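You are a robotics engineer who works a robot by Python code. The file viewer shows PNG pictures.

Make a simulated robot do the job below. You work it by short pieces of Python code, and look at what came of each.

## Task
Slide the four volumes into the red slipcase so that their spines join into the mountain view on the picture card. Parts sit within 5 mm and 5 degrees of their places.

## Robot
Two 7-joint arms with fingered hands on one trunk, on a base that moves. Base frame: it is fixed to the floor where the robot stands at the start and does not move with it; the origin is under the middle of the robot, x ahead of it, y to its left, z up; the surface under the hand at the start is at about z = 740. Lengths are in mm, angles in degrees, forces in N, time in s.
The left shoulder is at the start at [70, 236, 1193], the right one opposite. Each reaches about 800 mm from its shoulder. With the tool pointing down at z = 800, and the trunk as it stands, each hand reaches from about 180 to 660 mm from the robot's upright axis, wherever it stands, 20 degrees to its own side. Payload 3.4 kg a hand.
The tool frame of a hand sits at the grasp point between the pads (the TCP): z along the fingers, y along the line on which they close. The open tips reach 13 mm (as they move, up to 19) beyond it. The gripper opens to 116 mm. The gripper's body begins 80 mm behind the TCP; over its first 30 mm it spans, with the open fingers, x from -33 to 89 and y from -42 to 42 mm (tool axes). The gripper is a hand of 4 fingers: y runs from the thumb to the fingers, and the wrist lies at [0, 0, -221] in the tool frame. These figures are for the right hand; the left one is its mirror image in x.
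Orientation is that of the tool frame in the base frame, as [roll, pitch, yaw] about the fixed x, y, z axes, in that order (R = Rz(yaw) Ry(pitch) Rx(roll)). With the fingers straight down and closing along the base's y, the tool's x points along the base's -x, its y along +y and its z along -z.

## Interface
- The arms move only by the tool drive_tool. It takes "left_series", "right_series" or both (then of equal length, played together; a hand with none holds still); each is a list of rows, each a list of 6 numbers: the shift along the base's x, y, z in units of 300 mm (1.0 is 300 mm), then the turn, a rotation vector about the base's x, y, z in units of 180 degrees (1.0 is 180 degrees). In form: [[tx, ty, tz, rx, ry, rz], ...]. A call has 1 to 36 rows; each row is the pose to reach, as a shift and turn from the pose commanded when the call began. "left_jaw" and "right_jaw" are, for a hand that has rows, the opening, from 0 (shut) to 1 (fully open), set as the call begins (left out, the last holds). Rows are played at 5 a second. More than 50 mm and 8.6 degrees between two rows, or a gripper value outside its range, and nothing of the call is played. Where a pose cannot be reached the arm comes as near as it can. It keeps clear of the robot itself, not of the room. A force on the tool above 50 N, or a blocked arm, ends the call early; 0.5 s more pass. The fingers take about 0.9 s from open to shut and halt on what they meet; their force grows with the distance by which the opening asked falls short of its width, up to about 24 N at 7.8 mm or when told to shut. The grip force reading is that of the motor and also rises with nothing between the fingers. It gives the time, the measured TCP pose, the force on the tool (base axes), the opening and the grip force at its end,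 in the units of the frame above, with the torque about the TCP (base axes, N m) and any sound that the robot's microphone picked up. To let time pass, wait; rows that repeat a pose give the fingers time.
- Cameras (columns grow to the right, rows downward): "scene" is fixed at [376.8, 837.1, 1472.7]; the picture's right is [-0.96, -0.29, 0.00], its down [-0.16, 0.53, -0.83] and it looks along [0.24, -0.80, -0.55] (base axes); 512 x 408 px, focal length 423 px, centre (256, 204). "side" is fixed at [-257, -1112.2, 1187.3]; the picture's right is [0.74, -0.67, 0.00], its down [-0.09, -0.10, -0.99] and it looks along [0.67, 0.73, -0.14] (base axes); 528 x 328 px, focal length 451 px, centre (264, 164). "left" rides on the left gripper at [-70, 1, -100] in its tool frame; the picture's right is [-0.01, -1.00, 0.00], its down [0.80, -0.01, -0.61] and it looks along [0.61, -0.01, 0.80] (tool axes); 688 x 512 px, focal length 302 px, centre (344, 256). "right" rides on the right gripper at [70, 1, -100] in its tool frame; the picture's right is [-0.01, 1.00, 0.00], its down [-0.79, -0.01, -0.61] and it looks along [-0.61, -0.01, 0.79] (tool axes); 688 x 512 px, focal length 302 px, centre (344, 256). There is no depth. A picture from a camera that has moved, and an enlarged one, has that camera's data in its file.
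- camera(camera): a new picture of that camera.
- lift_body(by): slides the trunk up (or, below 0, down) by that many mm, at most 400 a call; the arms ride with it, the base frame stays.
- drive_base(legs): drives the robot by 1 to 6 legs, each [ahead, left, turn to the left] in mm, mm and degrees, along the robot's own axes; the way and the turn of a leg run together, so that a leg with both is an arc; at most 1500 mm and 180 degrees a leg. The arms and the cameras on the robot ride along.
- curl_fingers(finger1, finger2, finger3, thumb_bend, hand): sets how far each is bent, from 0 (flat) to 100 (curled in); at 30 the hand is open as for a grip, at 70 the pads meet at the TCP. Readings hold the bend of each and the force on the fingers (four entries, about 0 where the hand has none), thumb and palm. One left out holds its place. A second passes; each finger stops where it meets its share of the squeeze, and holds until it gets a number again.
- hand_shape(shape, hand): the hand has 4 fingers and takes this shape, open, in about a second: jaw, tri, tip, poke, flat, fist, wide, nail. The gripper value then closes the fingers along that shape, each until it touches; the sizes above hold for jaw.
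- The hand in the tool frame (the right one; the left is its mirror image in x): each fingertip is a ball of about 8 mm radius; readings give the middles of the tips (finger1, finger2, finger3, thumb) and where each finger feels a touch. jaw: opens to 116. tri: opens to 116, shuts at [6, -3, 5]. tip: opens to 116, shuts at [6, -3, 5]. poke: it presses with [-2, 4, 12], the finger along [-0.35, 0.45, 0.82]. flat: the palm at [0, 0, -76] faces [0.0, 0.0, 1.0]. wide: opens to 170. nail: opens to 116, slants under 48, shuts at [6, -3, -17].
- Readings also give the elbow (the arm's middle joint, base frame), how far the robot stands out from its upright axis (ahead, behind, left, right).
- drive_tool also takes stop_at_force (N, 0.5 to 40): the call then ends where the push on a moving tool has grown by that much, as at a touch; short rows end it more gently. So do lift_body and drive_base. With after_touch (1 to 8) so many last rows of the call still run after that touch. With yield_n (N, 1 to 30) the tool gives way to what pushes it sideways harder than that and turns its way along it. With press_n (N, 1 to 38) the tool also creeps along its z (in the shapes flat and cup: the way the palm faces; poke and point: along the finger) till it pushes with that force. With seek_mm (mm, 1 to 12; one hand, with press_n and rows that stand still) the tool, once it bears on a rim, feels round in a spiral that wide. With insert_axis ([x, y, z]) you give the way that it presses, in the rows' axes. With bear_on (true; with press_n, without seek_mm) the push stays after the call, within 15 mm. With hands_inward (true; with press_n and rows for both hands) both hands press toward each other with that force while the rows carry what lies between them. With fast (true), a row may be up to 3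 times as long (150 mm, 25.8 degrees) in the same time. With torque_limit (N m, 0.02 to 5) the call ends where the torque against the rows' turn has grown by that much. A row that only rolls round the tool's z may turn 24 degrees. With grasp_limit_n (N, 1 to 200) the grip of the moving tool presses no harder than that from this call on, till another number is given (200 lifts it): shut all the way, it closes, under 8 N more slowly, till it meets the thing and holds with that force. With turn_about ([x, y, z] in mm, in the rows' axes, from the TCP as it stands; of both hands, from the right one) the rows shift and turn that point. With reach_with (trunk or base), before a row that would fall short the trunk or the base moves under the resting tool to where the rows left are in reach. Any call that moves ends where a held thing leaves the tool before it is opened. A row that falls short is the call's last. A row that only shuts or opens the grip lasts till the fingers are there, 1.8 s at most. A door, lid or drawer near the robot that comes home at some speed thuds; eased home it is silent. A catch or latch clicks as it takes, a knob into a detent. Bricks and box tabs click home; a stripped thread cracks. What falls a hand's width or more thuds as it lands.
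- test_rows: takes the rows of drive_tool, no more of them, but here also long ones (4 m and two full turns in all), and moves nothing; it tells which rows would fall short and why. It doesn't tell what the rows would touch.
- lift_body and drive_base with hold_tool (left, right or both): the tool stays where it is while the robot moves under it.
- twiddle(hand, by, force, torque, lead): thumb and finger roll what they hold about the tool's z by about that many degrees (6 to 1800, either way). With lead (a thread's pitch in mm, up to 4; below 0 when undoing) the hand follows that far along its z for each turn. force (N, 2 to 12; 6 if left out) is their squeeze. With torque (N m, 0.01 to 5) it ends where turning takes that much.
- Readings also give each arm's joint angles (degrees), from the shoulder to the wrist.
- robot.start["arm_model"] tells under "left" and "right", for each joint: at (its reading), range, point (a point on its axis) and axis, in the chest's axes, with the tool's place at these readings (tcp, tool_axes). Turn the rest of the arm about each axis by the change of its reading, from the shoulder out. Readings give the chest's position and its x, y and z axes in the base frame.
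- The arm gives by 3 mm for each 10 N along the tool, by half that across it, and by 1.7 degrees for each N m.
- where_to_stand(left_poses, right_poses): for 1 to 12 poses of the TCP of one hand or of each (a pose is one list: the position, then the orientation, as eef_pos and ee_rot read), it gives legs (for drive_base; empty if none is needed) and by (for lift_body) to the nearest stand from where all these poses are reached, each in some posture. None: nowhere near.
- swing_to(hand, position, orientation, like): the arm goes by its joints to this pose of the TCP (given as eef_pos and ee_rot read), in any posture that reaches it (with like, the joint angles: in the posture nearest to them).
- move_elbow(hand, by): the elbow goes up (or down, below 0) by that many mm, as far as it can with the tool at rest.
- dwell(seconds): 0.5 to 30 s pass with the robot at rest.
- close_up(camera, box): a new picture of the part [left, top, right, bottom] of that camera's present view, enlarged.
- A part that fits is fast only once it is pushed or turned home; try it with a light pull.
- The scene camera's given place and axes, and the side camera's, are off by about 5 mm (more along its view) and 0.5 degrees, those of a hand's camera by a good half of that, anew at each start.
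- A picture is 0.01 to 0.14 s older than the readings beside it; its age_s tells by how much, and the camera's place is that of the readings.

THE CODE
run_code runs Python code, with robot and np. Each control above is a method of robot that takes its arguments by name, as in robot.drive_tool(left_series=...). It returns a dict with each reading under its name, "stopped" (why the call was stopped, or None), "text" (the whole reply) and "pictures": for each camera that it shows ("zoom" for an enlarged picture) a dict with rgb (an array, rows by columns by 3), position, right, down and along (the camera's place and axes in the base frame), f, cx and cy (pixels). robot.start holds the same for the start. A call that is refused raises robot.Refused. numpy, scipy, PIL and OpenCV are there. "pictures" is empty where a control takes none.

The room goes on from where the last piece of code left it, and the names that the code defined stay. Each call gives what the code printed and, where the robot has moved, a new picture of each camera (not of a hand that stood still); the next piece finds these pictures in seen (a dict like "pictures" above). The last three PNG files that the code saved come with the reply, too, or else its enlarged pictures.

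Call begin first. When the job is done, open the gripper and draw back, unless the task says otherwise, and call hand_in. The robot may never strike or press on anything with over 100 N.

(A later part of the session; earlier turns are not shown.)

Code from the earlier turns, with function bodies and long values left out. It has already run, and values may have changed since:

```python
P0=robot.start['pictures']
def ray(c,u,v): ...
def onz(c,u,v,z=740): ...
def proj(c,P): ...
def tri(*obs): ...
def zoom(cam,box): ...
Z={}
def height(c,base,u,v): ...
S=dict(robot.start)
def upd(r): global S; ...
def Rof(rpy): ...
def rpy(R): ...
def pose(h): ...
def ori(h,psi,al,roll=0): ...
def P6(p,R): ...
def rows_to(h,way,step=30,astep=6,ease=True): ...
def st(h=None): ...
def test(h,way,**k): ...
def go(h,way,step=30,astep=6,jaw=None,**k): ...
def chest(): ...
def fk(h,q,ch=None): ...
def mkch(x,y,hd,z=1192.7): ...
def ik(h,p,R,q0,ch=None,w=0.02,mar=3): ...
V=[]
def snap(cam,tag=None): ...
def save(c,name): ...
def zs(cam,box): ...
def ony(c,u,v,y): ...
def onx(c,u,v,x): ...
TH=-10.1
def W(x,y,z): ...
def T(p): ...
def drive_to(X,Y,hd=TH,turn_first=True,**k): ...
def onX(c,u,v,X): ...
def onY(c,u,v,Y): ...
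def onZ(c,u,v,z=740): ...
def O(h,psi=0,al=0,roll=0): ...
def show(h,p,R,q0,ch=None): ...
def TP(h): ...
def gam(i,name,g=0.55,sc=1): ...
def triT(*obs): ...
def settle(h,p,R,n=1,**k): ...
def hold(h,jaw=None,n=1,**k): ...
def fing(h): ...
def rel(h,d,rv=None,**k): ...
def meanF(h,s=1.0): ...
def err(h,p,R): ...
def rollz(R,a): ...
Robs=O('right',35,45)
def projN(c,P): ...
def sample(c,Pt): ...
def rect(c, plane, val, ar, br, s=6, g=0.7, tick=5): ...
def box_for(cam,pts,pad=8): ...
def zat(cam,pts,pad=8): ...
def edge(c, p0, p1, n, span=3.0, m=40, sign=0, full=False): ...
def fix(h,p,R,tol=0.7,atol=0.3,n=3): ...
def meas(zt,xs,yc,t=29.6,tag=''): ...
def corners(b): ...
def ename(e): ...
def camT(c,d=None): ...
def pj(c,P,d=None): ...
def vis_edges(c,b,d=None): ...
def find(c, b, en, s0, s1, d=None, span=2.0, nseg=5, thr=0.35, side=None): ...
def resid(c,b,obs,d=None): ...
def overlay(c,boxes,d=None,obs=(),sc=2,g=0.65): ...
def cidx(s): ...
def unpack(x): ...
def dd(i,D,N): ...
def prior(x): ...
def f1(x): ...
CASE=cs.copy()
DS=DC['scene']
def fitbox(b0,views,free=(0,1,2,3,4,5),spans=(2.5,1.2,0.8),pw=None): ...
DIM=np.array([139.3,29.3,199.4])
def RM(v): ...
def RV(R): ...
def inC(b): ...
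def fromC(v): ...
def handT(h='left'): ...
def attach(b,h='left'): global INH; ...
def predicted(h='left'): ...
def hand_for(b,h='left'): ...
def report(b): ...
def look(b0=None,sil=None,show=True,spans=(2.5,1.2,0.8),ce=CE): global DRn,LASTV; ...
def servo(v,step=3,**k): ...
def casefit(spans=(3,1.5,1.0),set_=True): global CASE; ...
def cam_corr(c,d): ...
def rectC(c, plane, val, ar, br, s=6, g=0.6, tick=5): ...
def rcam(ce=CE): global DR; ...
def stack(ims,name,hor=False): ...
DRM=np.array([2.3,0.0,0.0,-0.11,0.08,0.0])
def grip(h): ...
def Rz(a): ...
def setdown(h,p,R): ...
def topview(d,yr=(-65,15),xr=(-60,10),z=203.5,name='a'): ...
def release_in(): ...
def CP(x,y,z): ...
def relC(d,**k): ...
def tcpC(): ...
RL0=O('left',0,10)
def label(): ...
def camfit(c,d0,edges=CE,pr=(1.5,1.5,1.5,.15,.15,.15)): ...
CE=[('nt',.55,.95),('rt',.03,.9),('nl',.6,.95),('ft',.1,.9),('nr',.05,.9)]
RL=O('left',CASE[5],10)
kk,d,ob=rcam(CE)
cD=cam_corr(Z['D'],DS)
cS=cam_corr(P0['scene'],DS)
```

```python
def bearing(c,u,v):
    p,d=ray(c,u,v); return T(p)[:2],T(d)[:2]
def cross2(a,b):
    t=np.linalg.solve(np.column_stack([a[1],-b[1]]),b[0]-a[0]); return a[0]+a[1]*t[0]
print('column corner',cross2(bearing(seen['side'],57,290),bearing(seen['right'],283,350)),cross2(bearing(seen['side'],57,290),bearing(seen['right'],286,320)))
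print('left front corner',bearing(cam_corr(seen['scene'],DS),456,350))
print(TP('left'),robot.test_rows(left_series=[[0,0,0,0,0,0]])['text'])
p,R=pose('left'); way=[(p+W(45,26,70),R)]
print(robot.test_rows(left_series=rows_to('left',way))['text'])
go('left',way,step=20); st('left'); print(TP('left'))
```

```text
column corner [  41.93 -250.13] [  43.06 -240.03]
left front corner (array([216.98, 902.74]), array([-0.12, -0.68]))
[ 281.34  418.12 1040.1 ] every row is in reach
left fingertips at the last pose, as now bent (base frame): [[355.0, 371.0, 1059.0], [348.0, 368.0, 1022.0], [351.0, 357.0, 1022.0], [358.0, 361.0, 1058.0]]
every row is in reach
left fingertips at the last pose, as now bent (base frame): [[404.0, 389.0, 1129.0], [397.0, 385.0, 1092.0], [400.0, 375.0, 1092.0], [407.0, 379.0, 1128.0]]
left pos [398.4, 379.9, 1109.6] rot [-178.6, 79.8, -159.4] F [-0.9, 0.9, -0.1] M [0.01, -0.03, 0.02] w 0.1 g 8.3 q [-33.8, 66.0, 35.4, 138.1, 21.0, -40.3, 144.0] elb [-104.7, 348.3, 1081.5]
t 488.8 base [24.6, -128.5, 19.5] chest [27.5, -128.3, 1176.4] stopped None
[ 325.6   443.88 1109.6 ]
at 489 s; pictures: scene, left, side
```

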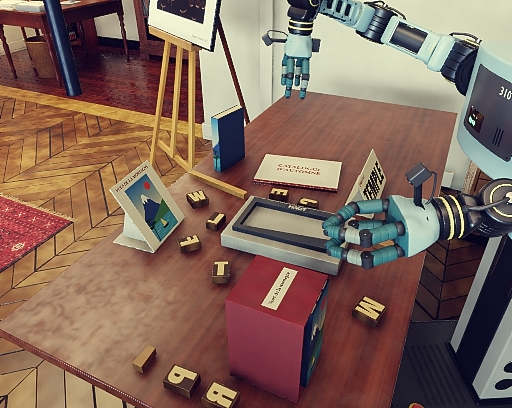

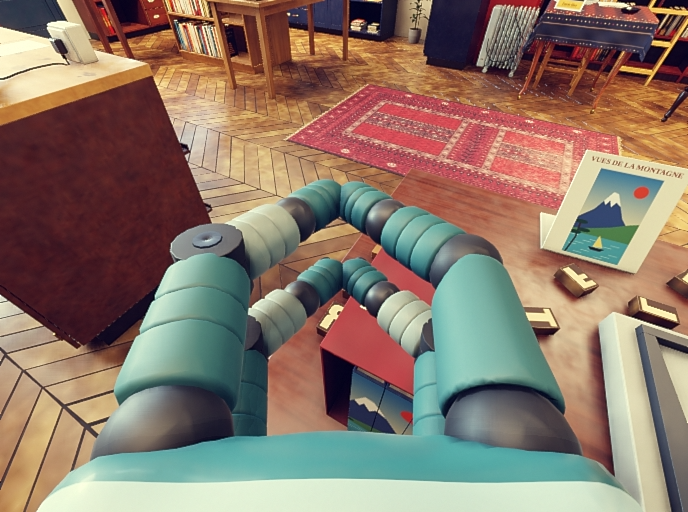

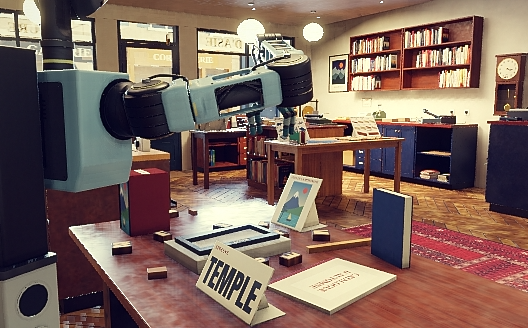

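```python
r=drive_to(125,-125,S['robot x, y, heading'][2]); assert not r['stopped']
r=drive_to(163,-125,S['robot x, y, heading'][2]); upd(robot.dwell(seconds=0.7)); print(TP('left'),TP('right'))
RDg=O('right',-100.3,90)
way=[(W(800,-250,1080),O('right',-40,90)),(W(905,-278,1020),RDg),(W(909,-278,905),RDg),(W(900,-278,990),RDg)]
print(robot.test_rows(right_series=rows_to('right',way,step=40,astep=12))['text'])
```

```text
legs [[66.64933359579547, -41.08851916868555, 0.0]] dt 2.0 now [ 123.   -125.98    0.  ] 19.7 None
legs [[35.1995094606999, -19.02689541008973, 0.0]] dt 1.6 now [ 166.86 -124.16    0.  ] 19.2 None
[ 443.58  440.21 1109.  ] [ 733.21 -114.29 1113.3 ]
every row is in reach
right fingertips at the last pose, as now bent (base frame): [[784.0, -434.0, 986.0], [797.0, -398.0, 986.0], [889.0, -433.0, 986.0], [874.0, -468.0, 986.0]]
at 493 s; pictures: scene, right, left, side
```

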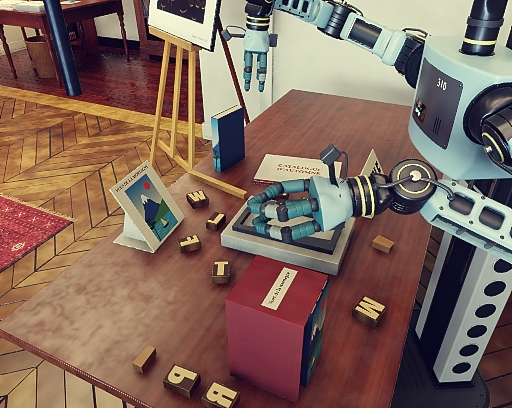

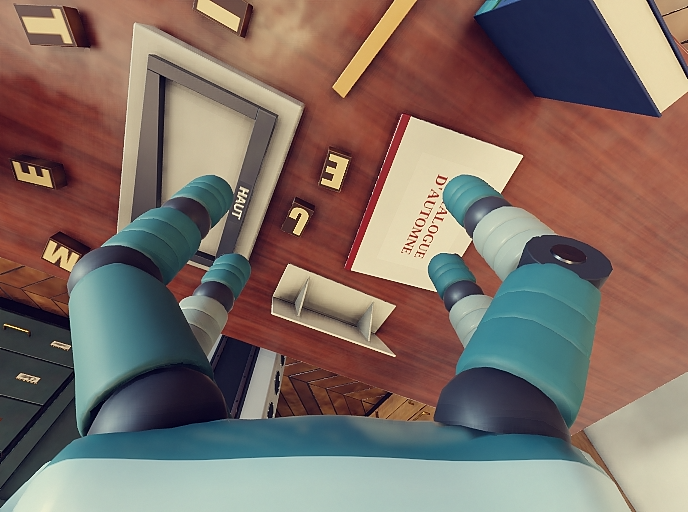

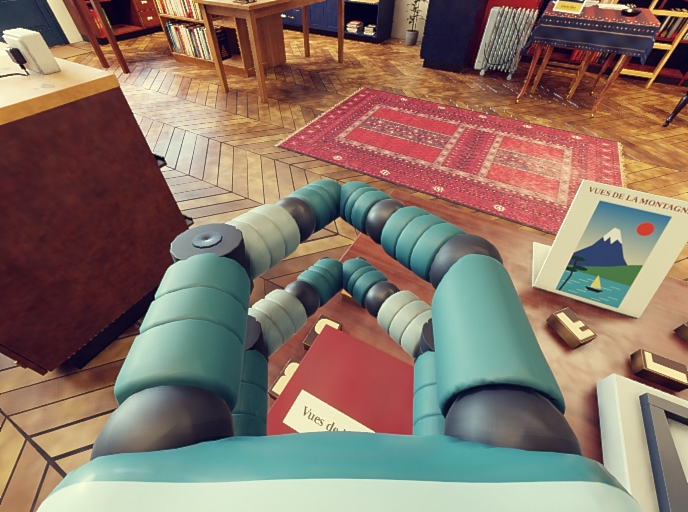

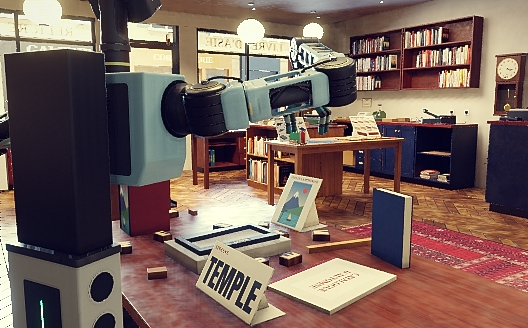

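```python
go('right',way[:2],step=25); st('right'); print(TP('right'))
iD=snap('right'); c=cam_corr(V[iD],DRM)
rect(c,'z',939.5,(-360,-195),(865,955),s=6).save('a.png')
```

```text
right pos [841.9, -435.1, 1021.7] rot [179.8, 0.0, -110.5] F [0.1, -0.2, -0.1] M [0.02, -0.02, 0.02] w 81.0 g 0.1 q [99.3, 46.9, -93.2, 36.6, -89.0, 97.3, 29.4] elb [539.5, -453.0, 1203.7]
t 498.5 base [142.5, -151.5, 19.2] chest [142.8, -152.0, 1171.8] stopped None
[ 905.16 -280.72 1021.7 ]
at 499 s; pictures: scene, right, side, a.png
```

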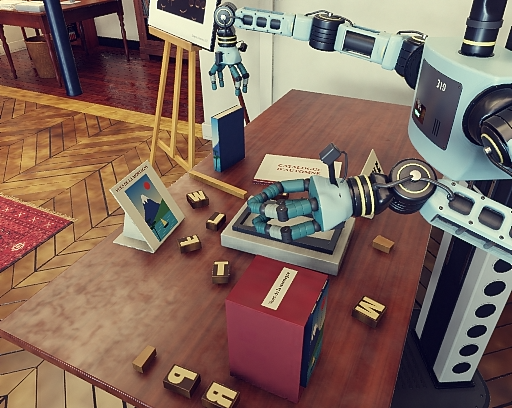

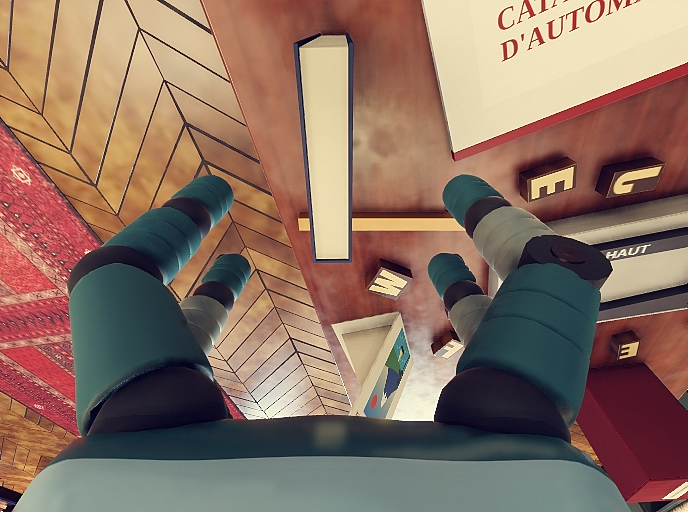

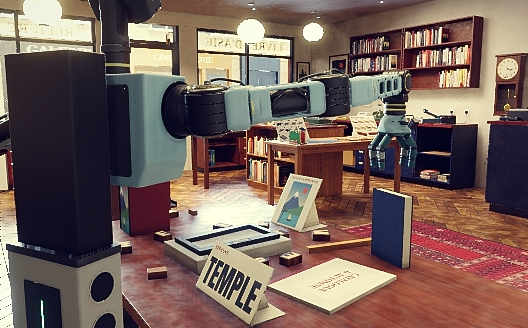

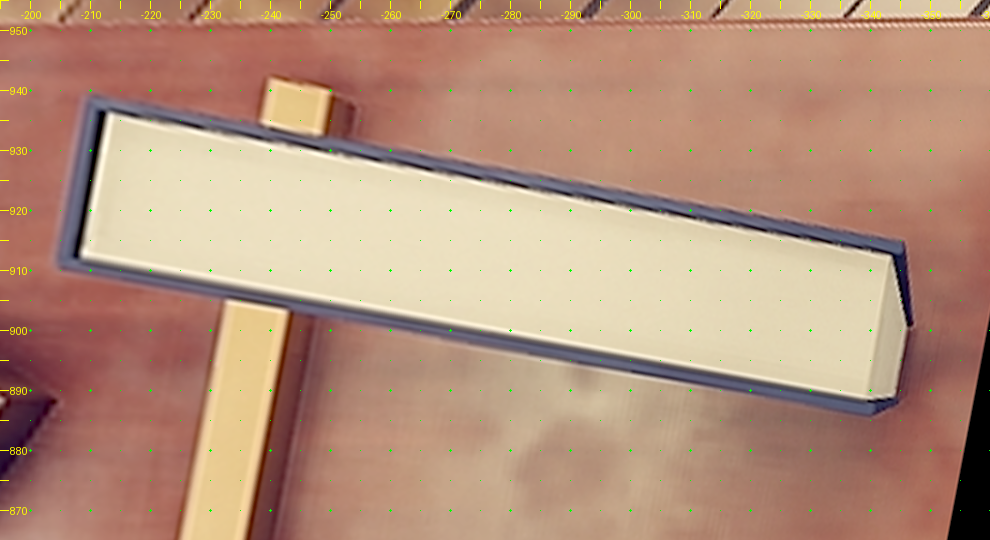

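```python
RDg=O('right',-100.2,90); pg=W(912.3,-275,905)
print(robot.test_rows(right_series=rows_to('right',[(pg+[0,0,60],RDg),(pg,RDg)],step=20))['text'][:150])
go('right',[(pg+[0,0,60],RDg)],step=15)
r=go('right',[(pg,RDg)],step=12,stop_at_force=4); print(err('right',pg,RDg)); st('right')
assert not r['stopped']
grip('right'); GD=pose('right')
rel('right',[0,0,15],step=4); print(meanF('right'))
rel('right',[-20,0,70],step=10); fing('right'); print(TP('right'))
rel('right',[-110,0,120],step=15); fing('right'); print(TP('right')); st('right')
```

```text
every row is in reach
right fingertips at the last pose, as now bent (base frame): [[797.0, -431.0, 899.0], [810.0, -395.0, 899.0], [902.0, -429.0, 89
([2.8, -0.4, -0.3], [0.0, 0.0, -0.2])
right pos [852.6, -431.6, 904.7] rot [180.0, 0.0, -110.5] F [0.2, 0.3, -0.2] M [0.01, 0.01, -0.04] w 81.0 g 0.0 q [85.7, 42.6, -92.3, 29.2, -86.9, 84.4, 26.2] elb [544.3, -432.5, 1153.8]
t 503.1 base [142.5, -151.5, 19.2] chest [142.9, -151.9, 1171.8] stopped None
right w 26.2 g 6.4 ff [5.9, 5.8, 6.0, 0.0, 5.1, 0.1] tips [[19.1, 21.0, 4.9], [-19.4, 20.7, 5.2], [-18.5, -21.2, 5.0], [18.9, -21.4, 4.0]] F [-0.41  0.03 -0.3 ] M [-0.03, 0.01, 0.03]
right w 26.4 g 23.3 ff [21.6, 21.3, 21.2, 0.1, 21.3, 0.1] tips [[18.6, 19.9, 4.8], [-19.2, 20.4, 4.5], [-18.4, -19.1, 3.8], [18.9, -20.1, 3.9]] F [-0.06 -0.21 -1.1 ] M [0.04, 0.06, -0.02]
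[[19.2, 15.6, 4.3], [-19.4, 14.5, 4.6], [-18.7, -15.5, 3.7], [18.7, -15.0, 4.5]]
([0.03, 0.15, -5.58], [0.01, -0.01, 0.01])
right w 26.4 g 24.0 ff [21.6, 21.1, 21.1, 0.0, 21.4, 0.0] tips [[18.6, 19.9, 4.8], [-19.2, 20.4, 4.5], [-18.4, -19.1, 3.8], [18.9, -20.1, 3.9]] F [-0.47 -0.19 -5.4 ] M [0.05, 0.02, -0.02]
[ 892.52 -274.23  991.3 ]
right w 26.4 g 24.4 ff [21.6, 21.2, 21.3, 0.0, 21.5, 0.0] tips [[18.6, 19.9, 4.8], [-19.2, 20.4, 4.5], [-18.4, -19.1, 3.8], [19.0, -18.9, 4.1]] F [-0.21  0.06 -6.5 ] M [0.03, 0.02, 0.01]
[ 784.36 -276.03 1111.9 ]
right pos [723.8, -409.3, 1111.9] rot [-179.8, -0.3, -109.9] F [-0.2, 0.1, -6.5] M [0.03, 0.02, 0.01] w 26.4 g 24.4 q [107.2, 69.8, -84.4, 84.8, -86.2, 112.2, 55.2] elb [474.4, -546.4, 1219.5]
t 515.0 base [142.5, -151.5, 19.2] chest [142.7, -153.5, 1180.0] stopped None
at 515 s; pictures: scene, right, side
```

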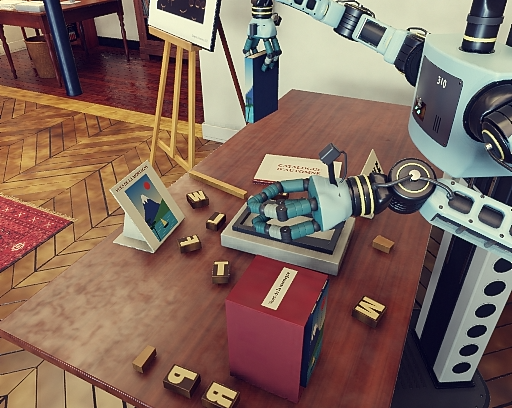

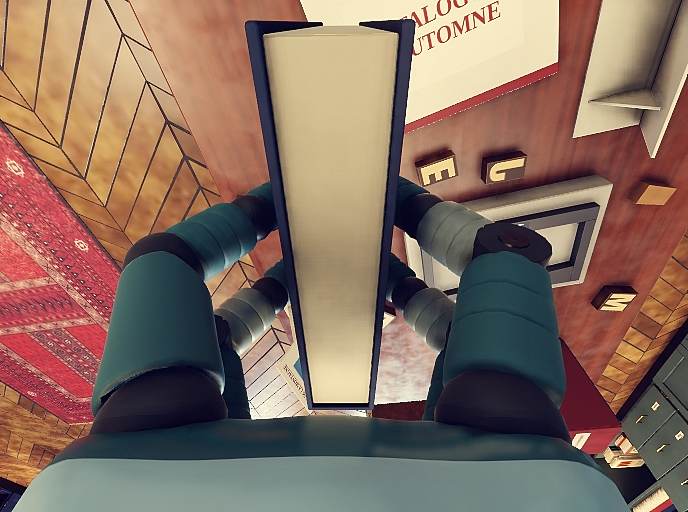

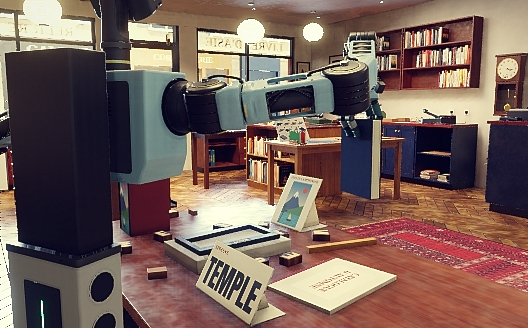

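```python
r=drive_to(-330,-125,S['robot x, y, heading'][2]); assert not r['stopped']; fing('right')
r=drive_to(-330,-125,TH); assert not r['stopped']
r=drive_to(-320,480,TH); assert not r['stopped']; fing('right'); print(TP('left'),TP('right'))
r=drive_to(-235,480,TH); print(TP('left'),TP('right')); upd(robot.dwell(seconds=0.7))
R1=Rz(100.2+1.2)@GD[1]
way=[(W(200,150,1080),Rz(30)@GD[1]),(W(215,250,1030),R1),(W(250,457,1000),R1),(W(250,457,905),R1)]
print(robot.test_rows(right_series=rows_to('right',way,step=40,astep=12))['text'])
```

```text
legs [[-433.7060021491513, 242.42406727433064, 0.0]] dt 3.3 now [-328.09 -124.26    0.  ] 20.2 None
right w 26.4 g 23.9 ff [21.7, 21.3, 21.6, 0.1, 21.3, 0.1] tips [[18.6, 19.9, 4.8], [-19.2, 20.4, 4.5], [-18.4, -19.1, 3.8], [18.8, -19.9, 4.6]] F [ 0.54 -0.21 -4.6 ] M [-0.02, -0.01, 0.02]
legs [[0, 0, -30.30000000000001]] dt 2.1 now [-331.96 -131.05    0.  ] -10.7 None
legs [[0, 0, 0.5999999999999943], [11.963248147745276, 611.0461059291671, 0.0]] dt 4.2 now [-317.57  486.14    0.  ] -10.0 None
right w 26.5 g 24.2 ff [21.7, 20.9, 21.5, 0.0, 21.1, 0.0] tips [[18.6, 19.9, 4.8], [-19.2, 20.4, 4.5], [-18.4, -19.1, 3.8], [18.8, -19.9, 4.6]] F [-0.39 -0.07 -5.4 ] M [-0.02, -0.0, 0.0]
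[ 199.91  846.17 1108.5 ] [ 146.45   55.44 1113.2 ]
legs [[82.56361990342559, -6.285765748598603, 0.0]] dt 1.9 now [-234.31  482.28    0.  ] -10.1 None
[ 287.99  836.97 1111.2 ] [ 230.42   47.04 1113.1 ]
every row is in reach
right fingertips at the last pose, as now bent (base frame): [[341.0, 384.0, 901.0], [304.0, 390.0, 901.0], [310.0, 429.0, 901.0], [348.0, 424.0, 901.0]]
at 527 s; pictures: scene, right, left, side
```

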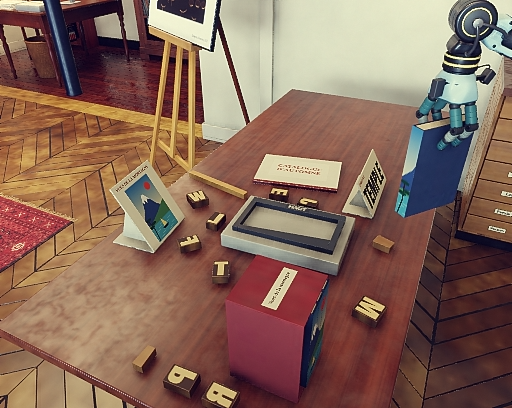

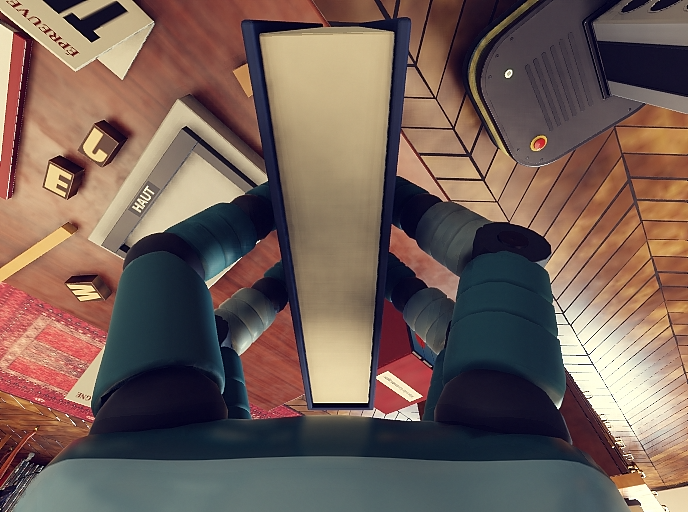

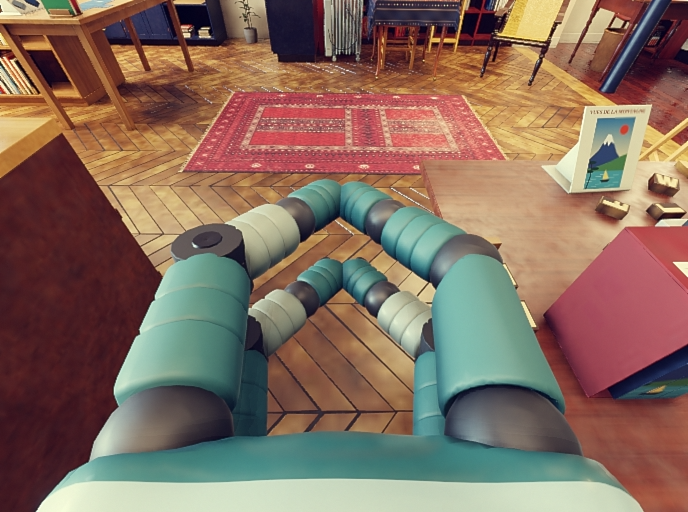

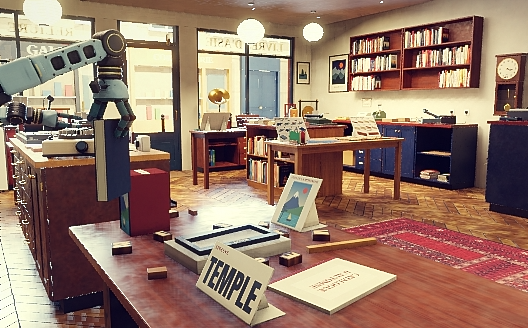

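```python
go('right',way[:2],step=18,astep=5); st('right')
go('right',[(W(248,456,1000),R1)],step=18); print(TP('right')); fing('right')
setdown('right',W(252,456,GD[0][2]),R1)
rel('right',[0,0,100],step=15)
```

```text
right pos [254.9, 210.9, 1030.3] rot [-180.0, 0.4, -9.1] F [0.3, 0.9, -6.2] M [0.01, -0.01, 0.03] w 26.0 g 24.0 q [94.7, 57.2, -83.1, 109.1, -83.7, 99.6, -38.4] elb [12.7, 28.3, 1202.5]
t 533.7 base [-146.1, 515.9, -10.1] chest [-142.6, 515.9, 1181.7] stopped None
[247.75 455.   998.7 ]
right w 26.0 g 24.2 ff [21.4, 21.0, 22.3, 0.1, 20.2, 0.0] tips [[18.6, 19.9, 4.8], [-19.2, 20.4, 4.5], [-18.4, -19.1, 3.8], [18.8, -19.9, 4.6]] F [ 0.17 -0.38 -5.9 ] M [-0.01, -0.0, 0.02]
STOPPED stopped in row 8 (right hand): the force on the tool changed by as much as was asked; the commanded pose now lies on the row's line, as far along as the tool got
[251.76 455.31 904.7 ] [-0.7, -0.04, -3.61] [-0.01, -0.03, -0.06]
[-1.05, -0.25, -3.82] [0.04, 0.05, 0.01]
[-1.07, -0.29, -2.39] [-0.01, -0.0, 0.03]
[-1.26, -0.16, -2.11] [0.03, -0.02, 0.01]
right w 63.1 g 0.0 ff [0.0, 0.0, 0.0, 0.1, 0.0, 0.0] tips [[19.5, 39.7, 5.6], [-18.8, 39.8, 4.8], [-19.7, -40.3, 4.8], [18.4, -39.8, 4.4]] F [-0.17  0.38  0.4 ] M [0.02, -0.02, 0.02]
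at 550 s; pictures: scene, right, side
```

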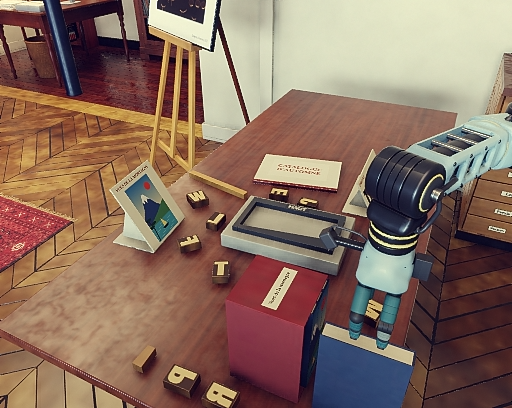

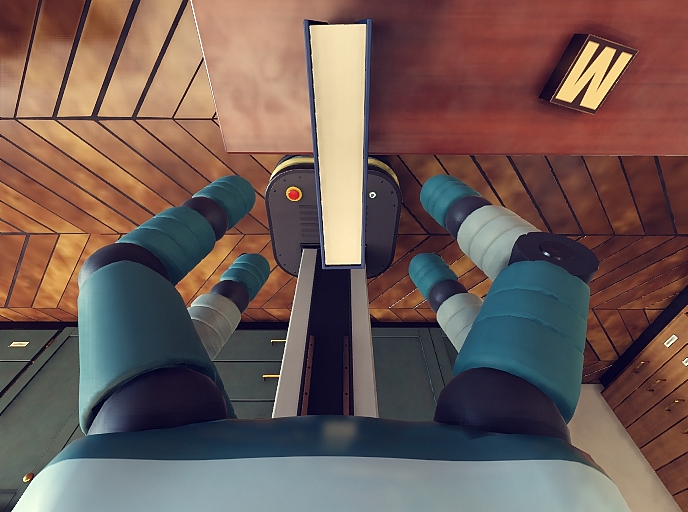

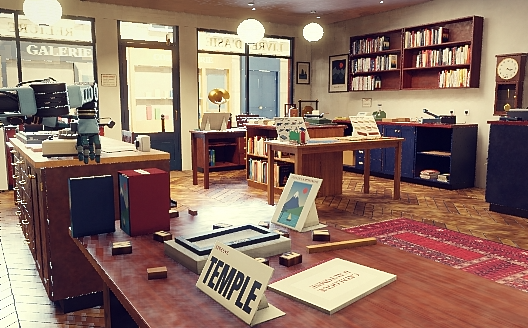

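```python
go('right',[(W(290,440,1180),O('right',20,60))],jaw=1.0)
r=drive_to(-352,480); r=upd(robot.lift_body(by=-90))
go('left',[(W(165,835,900),RL0),(W(120,820,870),RL0)],step=25,jaw=0.6,grasp_limit_n=200); print(TP('left'))
r=drive_to(-352,285); print(TP('left'),TP('right')); upd(robot.dwell(seconds=0.7))
pobs=W(290,403,1040)
go('right',[(pobs,Robs)]); st('right')
RL=O('left',1.2,10)
go('left',[(W(130,455,850),RL)],step=20); st('left')
rows=rows_to('left',[(W(345,459,850),RL),(W(345,459,810),RL)],step=40); print(robot.test_rows(left_series=rows)['text'][:200])
casefit(); DR=DRM.copy()
CE=[('nt',.1,.95),('rt',.03,.9),('nl',.6,.95),('ft',.1,.9),('nr',.05,.9)]
k,d,ob=rcam(CE); DR=d; overlay(k,[CASE,label()],d,ob).save('c.png')
SIL={'scene':[('rt',.03,.3,'out'),('rt',.75,.97,'out'),('lb',.85,.99,None),('fl',.05,.95,None),('nl',.8,.97,None),('nt',.1,.9,'out')],
     'right':[('lt',.3,.95,'out'),('rb',.35,.95,None),('fr',.05,.95,None),('nr',.75,.97,None)]}
b=look(np.r_[252,456,839,0,0,1.0,DIM],spans=(4,2,1,0.8),ce=CE)
```

```text
legs [[-117.69239141487864, -2.28411186677258, 0.0]] dt 1.7 now [-350.01  478.94    0.  ] -10.4 None
[121.71 818.73 870.6 ]
legs [[-0.970046765056999, -193.9489135223005, 0.0]] dt 2.0 now [-351.71  286.05    0.  ] -10.4 None
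[118.05 624.28 871.3 ] [ 172.15  241.33 1090.3 ]
right pos [354.6, 345.3, 1042.0] rot [179.7, -44.7, 25.0] F [0.2, -0.4, 0.0] M [0.02, 0.0, -0.02] w 115.7 g 0.1 q [98.3, 1.9, -80.8, 62.0, -107.4, 62.0, -61.4] elb [-0.6, 66.1, 1136.1]
t 561.8 base [-296.1, 343.2, -10.4] chest [-292.7, 343.9, 1090.1] stopped None
left pos [206.5, 427.9, 849.0] rot [178.6, 80.0, 169.8] F [-0.1, -0.1, 0.5] M [0.02, -0.02, -0.01] w 69.5 g 0.0 q [-24.6, 11.8, -19.2, 132.9, -42.9, -35.4, 133.6] elb [-262.3, 625.9, 833.0]
t 564.1 base [-296.1, 343.2, -10.4] chest [-292.7, 343.0, 1089.9] stopped None
every row is in reach
left fingertips at the last pose, as now bent (base frame): [[436.0, 430.0, 829.0], [430.0, 431.0, 791.0], [416.0, 346.0, 791.0], [423.0, 345.0, 828.0]]
case [418.59 414.89   1.24] moved [-0.16  0.02  0.01] [0.22]
label rms 0.04 cam [ 0.78 -0.29  0.41  0.07  0.07 -0.06] rms 0.21
label rms 0.04 cam [ 0.01  0.13  0.08  0.03  0.01 -0.01] case rms 0.22 rms [0.29, 0.04] vs predicted [ 1.62 -0.19 -0.76  0.02 -0.11  0.48]
book in case frame [-94.67  44.47  98.24   0.02  -0.11   0.24] | fore corners rt [-24.99  29.93 198.36] rb [-24.62  30.    -1.64] | spine rb [-164.22   29.41   -1.89]
at 564 s; pictures: scene, right, left, side, c.png, a.png, b.png
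```

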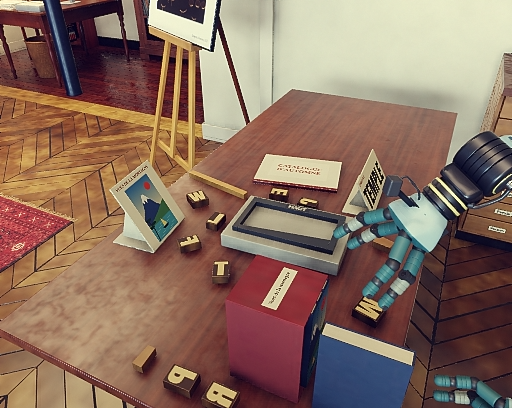

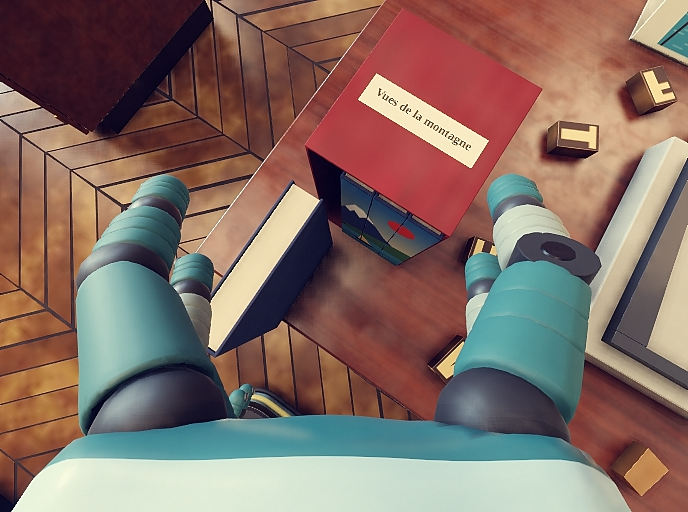

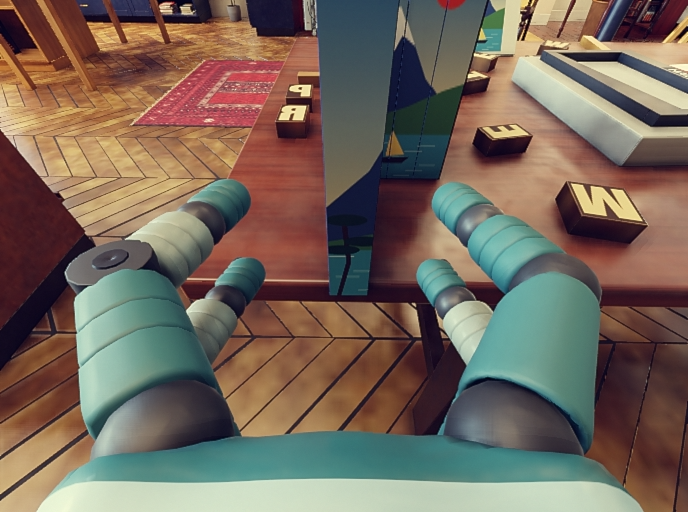

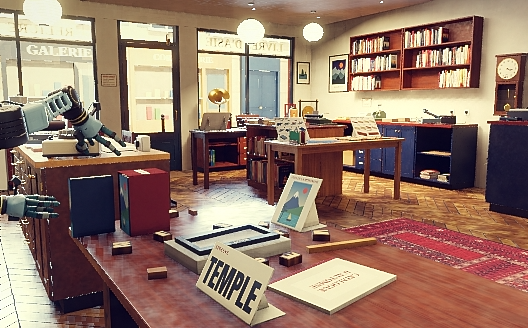

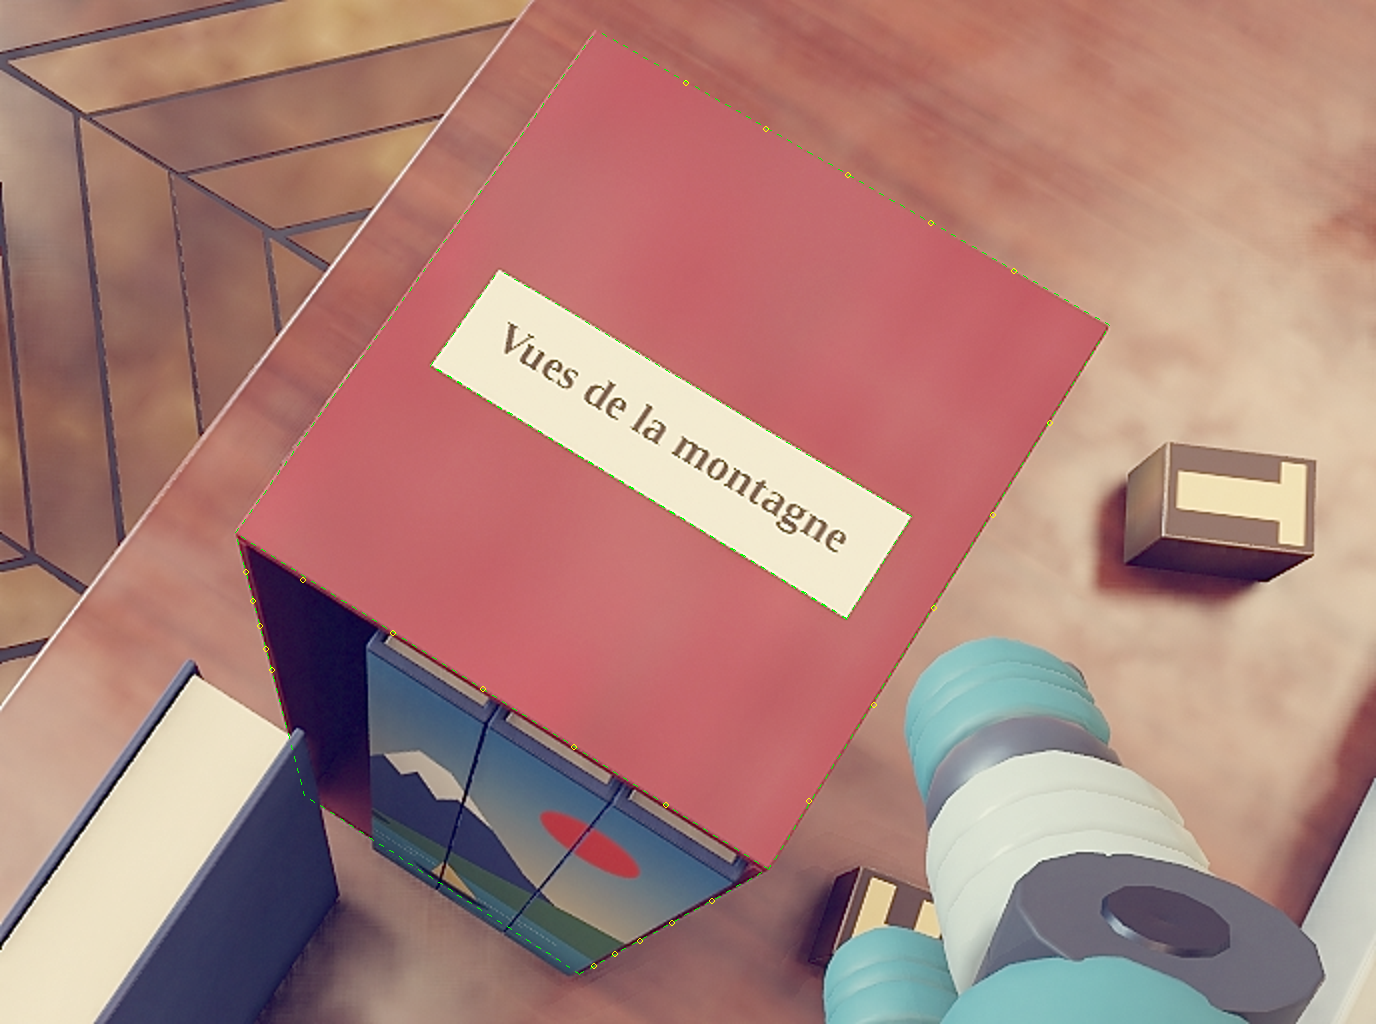

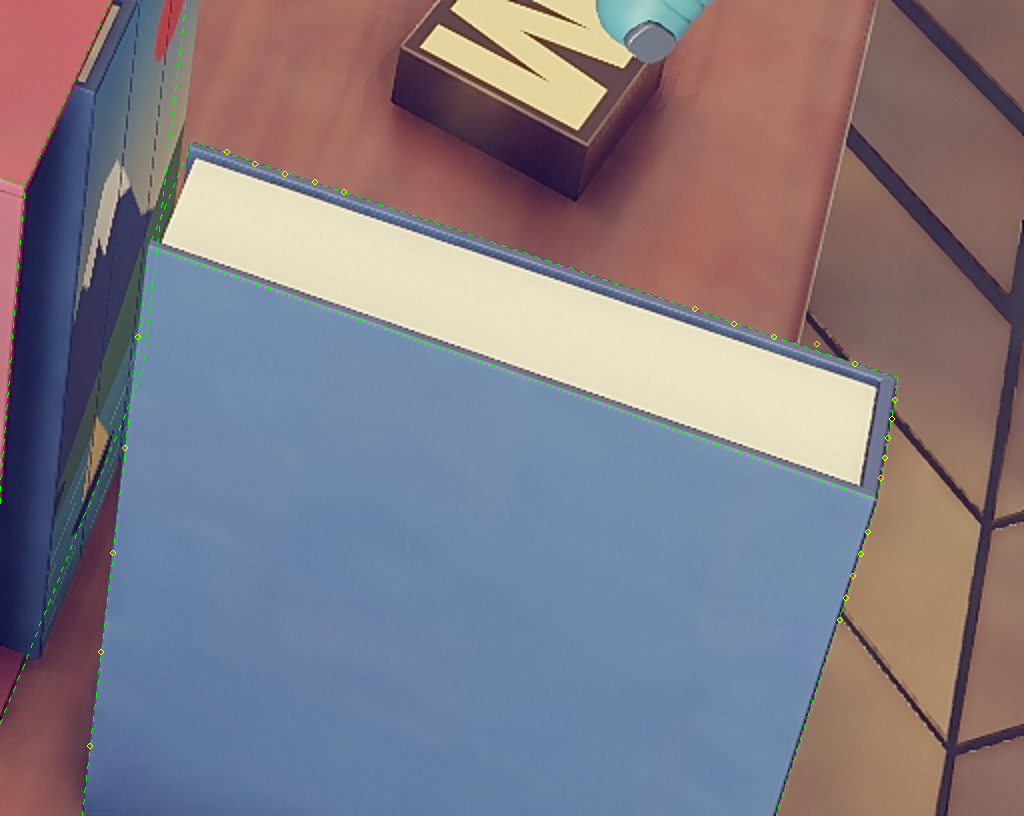

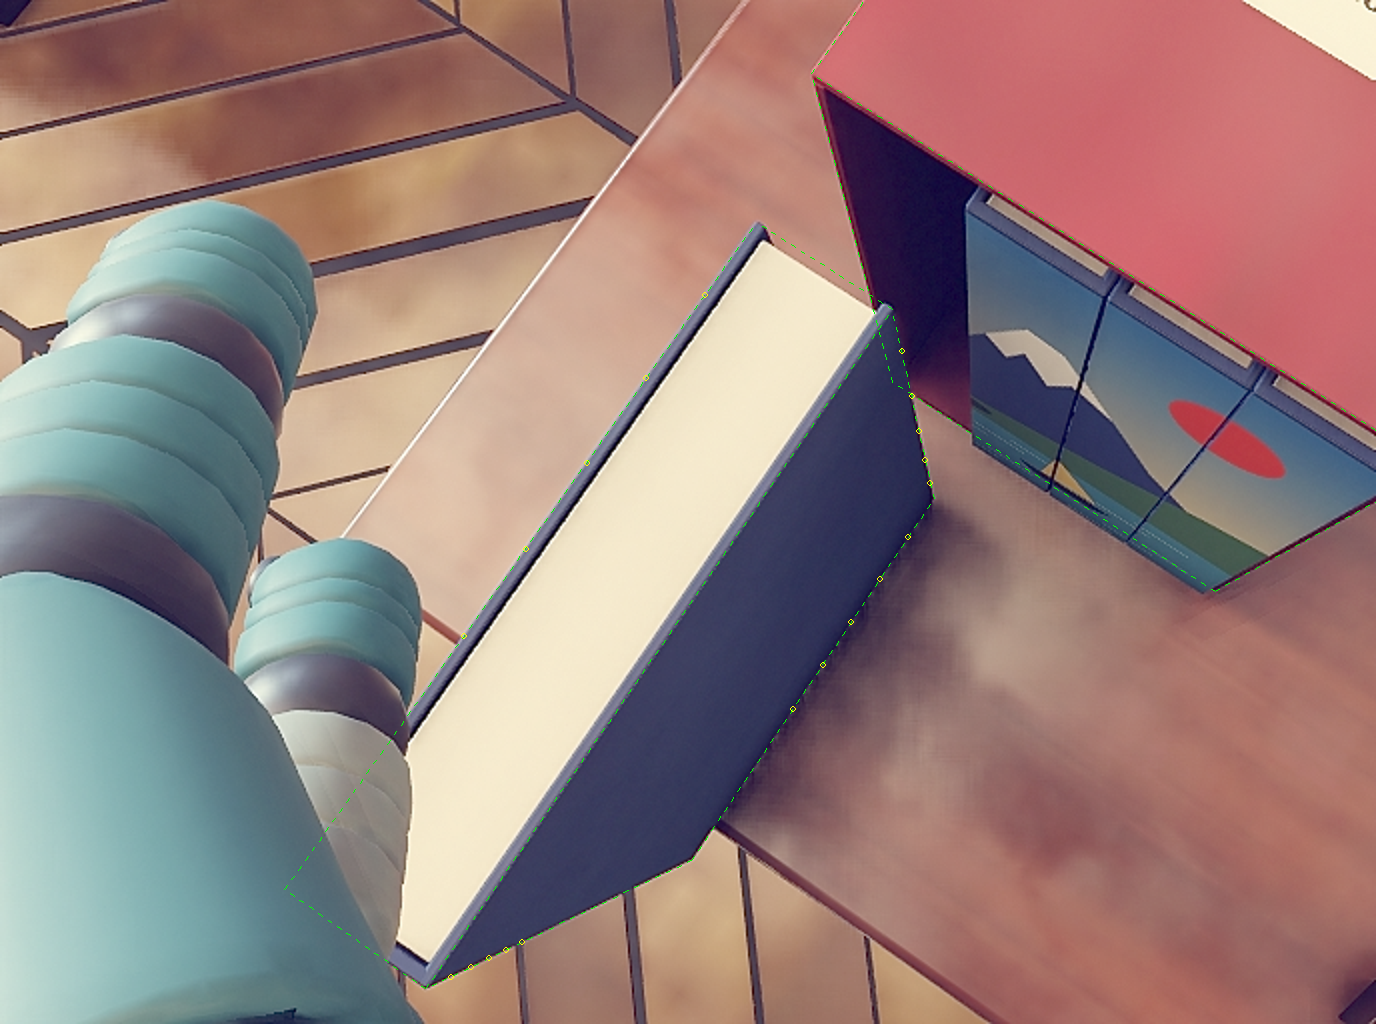

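```python
bref=inC(b)
Rg=O('left',1.4,10); pg=W(210,454,850)
go('left',[(W(150,452.6,850),Rg)],step=10)
r=go('left',[(pg,Rg)],step=10,stop_at_force=4); print(err('left',pg,Rg)); assert not r['stopped']
grip('left'); st('left'); zg=TP('left')[2]
b=look(b,show=False,spans=(4,2,1,0.8),ce=CE); attach(b)
rel('left',[0,0,3],step=1.5)
tv=[-92,44.7,103.6,0,-1.2,0]; servo(tv); print(meanF('left'))
b=look(fromC([-92,44.7,102.4,0,0,0]),show=False,ce=CE); attach(b)
tv=[-82,44.7,102.4,0,-0.1,0]; servo(tv); print(meanF('left'))
b=look(fromC(tv),ce=CE); attach(b); print(TP('left')[2]-zg)
```

```text
([1.7, -0.8, -0.2], [0.14, 0.2, 0.29])
left w 23.6 g 6.2 ff [5.8, 5.9, 4.9, 0.1, 7.3, 0.0] tips [[-18.6, 21.9, 5.0], [19.6, 22.5, 4.9], [18.8, -19.2, 4.6], [-18.2, -19.2, 4.4]] F [-0.52 -0.5  -0.2 ] M [0.02, -0.02, -0.03]
left w 23.9 g 24.0 ff [22.7, 22.8, 21.0, 0.0, 24.8, 0.0] tips [[-19.6, 21.9, 4.9], [19.3, 21.6, 5.5], [19.1, -19.2, 3.0], [-17.6, -17.5, 3.8]] F [ 1.27 -0.28 -0.9 ] M [0.05, -0.03, 0.04]
[[-18.8, 16.2, 5.2], [19.0, 15.8, 4.6], [19.0, -13.2, 3.9], [-17.4, -14.4, 4.3]]
left pos [288.3, 409.0, 849.8] rot [178.5, 79.9, 170.1] F [1.2, -0.5, -0.9] M [0.04, -0.04, 0.04] w 23.9 g 24.0 q [-6.3, 10.2, -19.6, 118.5, -35.4, -38.4, 130.8] elb [-180.4, 603.5, 817.8]
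t 571.8 base [-296.1, 343.2, -10.4] chest [-292.6, 343.7, 1090.1] stopped None
label rms 0.05 cam [-0.09  0.16  0.11  0.04  0.01 -0.01] case rms 0.22 rms [0.25, 0.05] vs predicted [-0.03  0.36 -0.03 -0.17 -0.   -0.01]
book in case frame [-94.69  44.83  98.21  -0.16  -0.1    0.23] | fore corners rt [-25.01  30.58 198.37] rb [-24.65  30.04  -1.63] | spine rb [-164.25   29.48   -1.88]
([-0.19, 0.22, -5.62], [-0.05, 0.23, 0.0])
label rms 0.05 cam [-0.31  1.45 -1.03 -0.02  0.07 -0.08] case rms 0.21 rms [0.37, 0.08] vs predicted [ 0.33 -1.83  2.86 -0.1  -0.67 -0.7 ]
book in case frame [-91.71  42.87 105.26  -0.11  -0.67  -0.7 ] | fore corners rt [-23.26  27.4  206.09] rb [-20.94  27.01   6.11] | spine rb [-160.52   28.73    4.48]
([0.25, -0.16, -5.8], [-0.01, 0.26, -0.01])
label rms 0.04 cam [-0.23  1.44 -1.07 -0.02  0.04 -0.08] case rms 0.27 rms [0.31, 0.18] vs predicted [ 0.45  0.36  1.21 -0.14 -0.07 -0.18]
book in case frame [-81.55  45.05 103.61  -0.14  -0.17  -0.18] | fore corners rt [-12.08  30.28 203.85] rb [-11.5   29.79   3.85] | spine rb [-151.1    30.22    3.44]
5.600000000000023
at 577 s; pictures: scene, left, side, a.png, b.png
```

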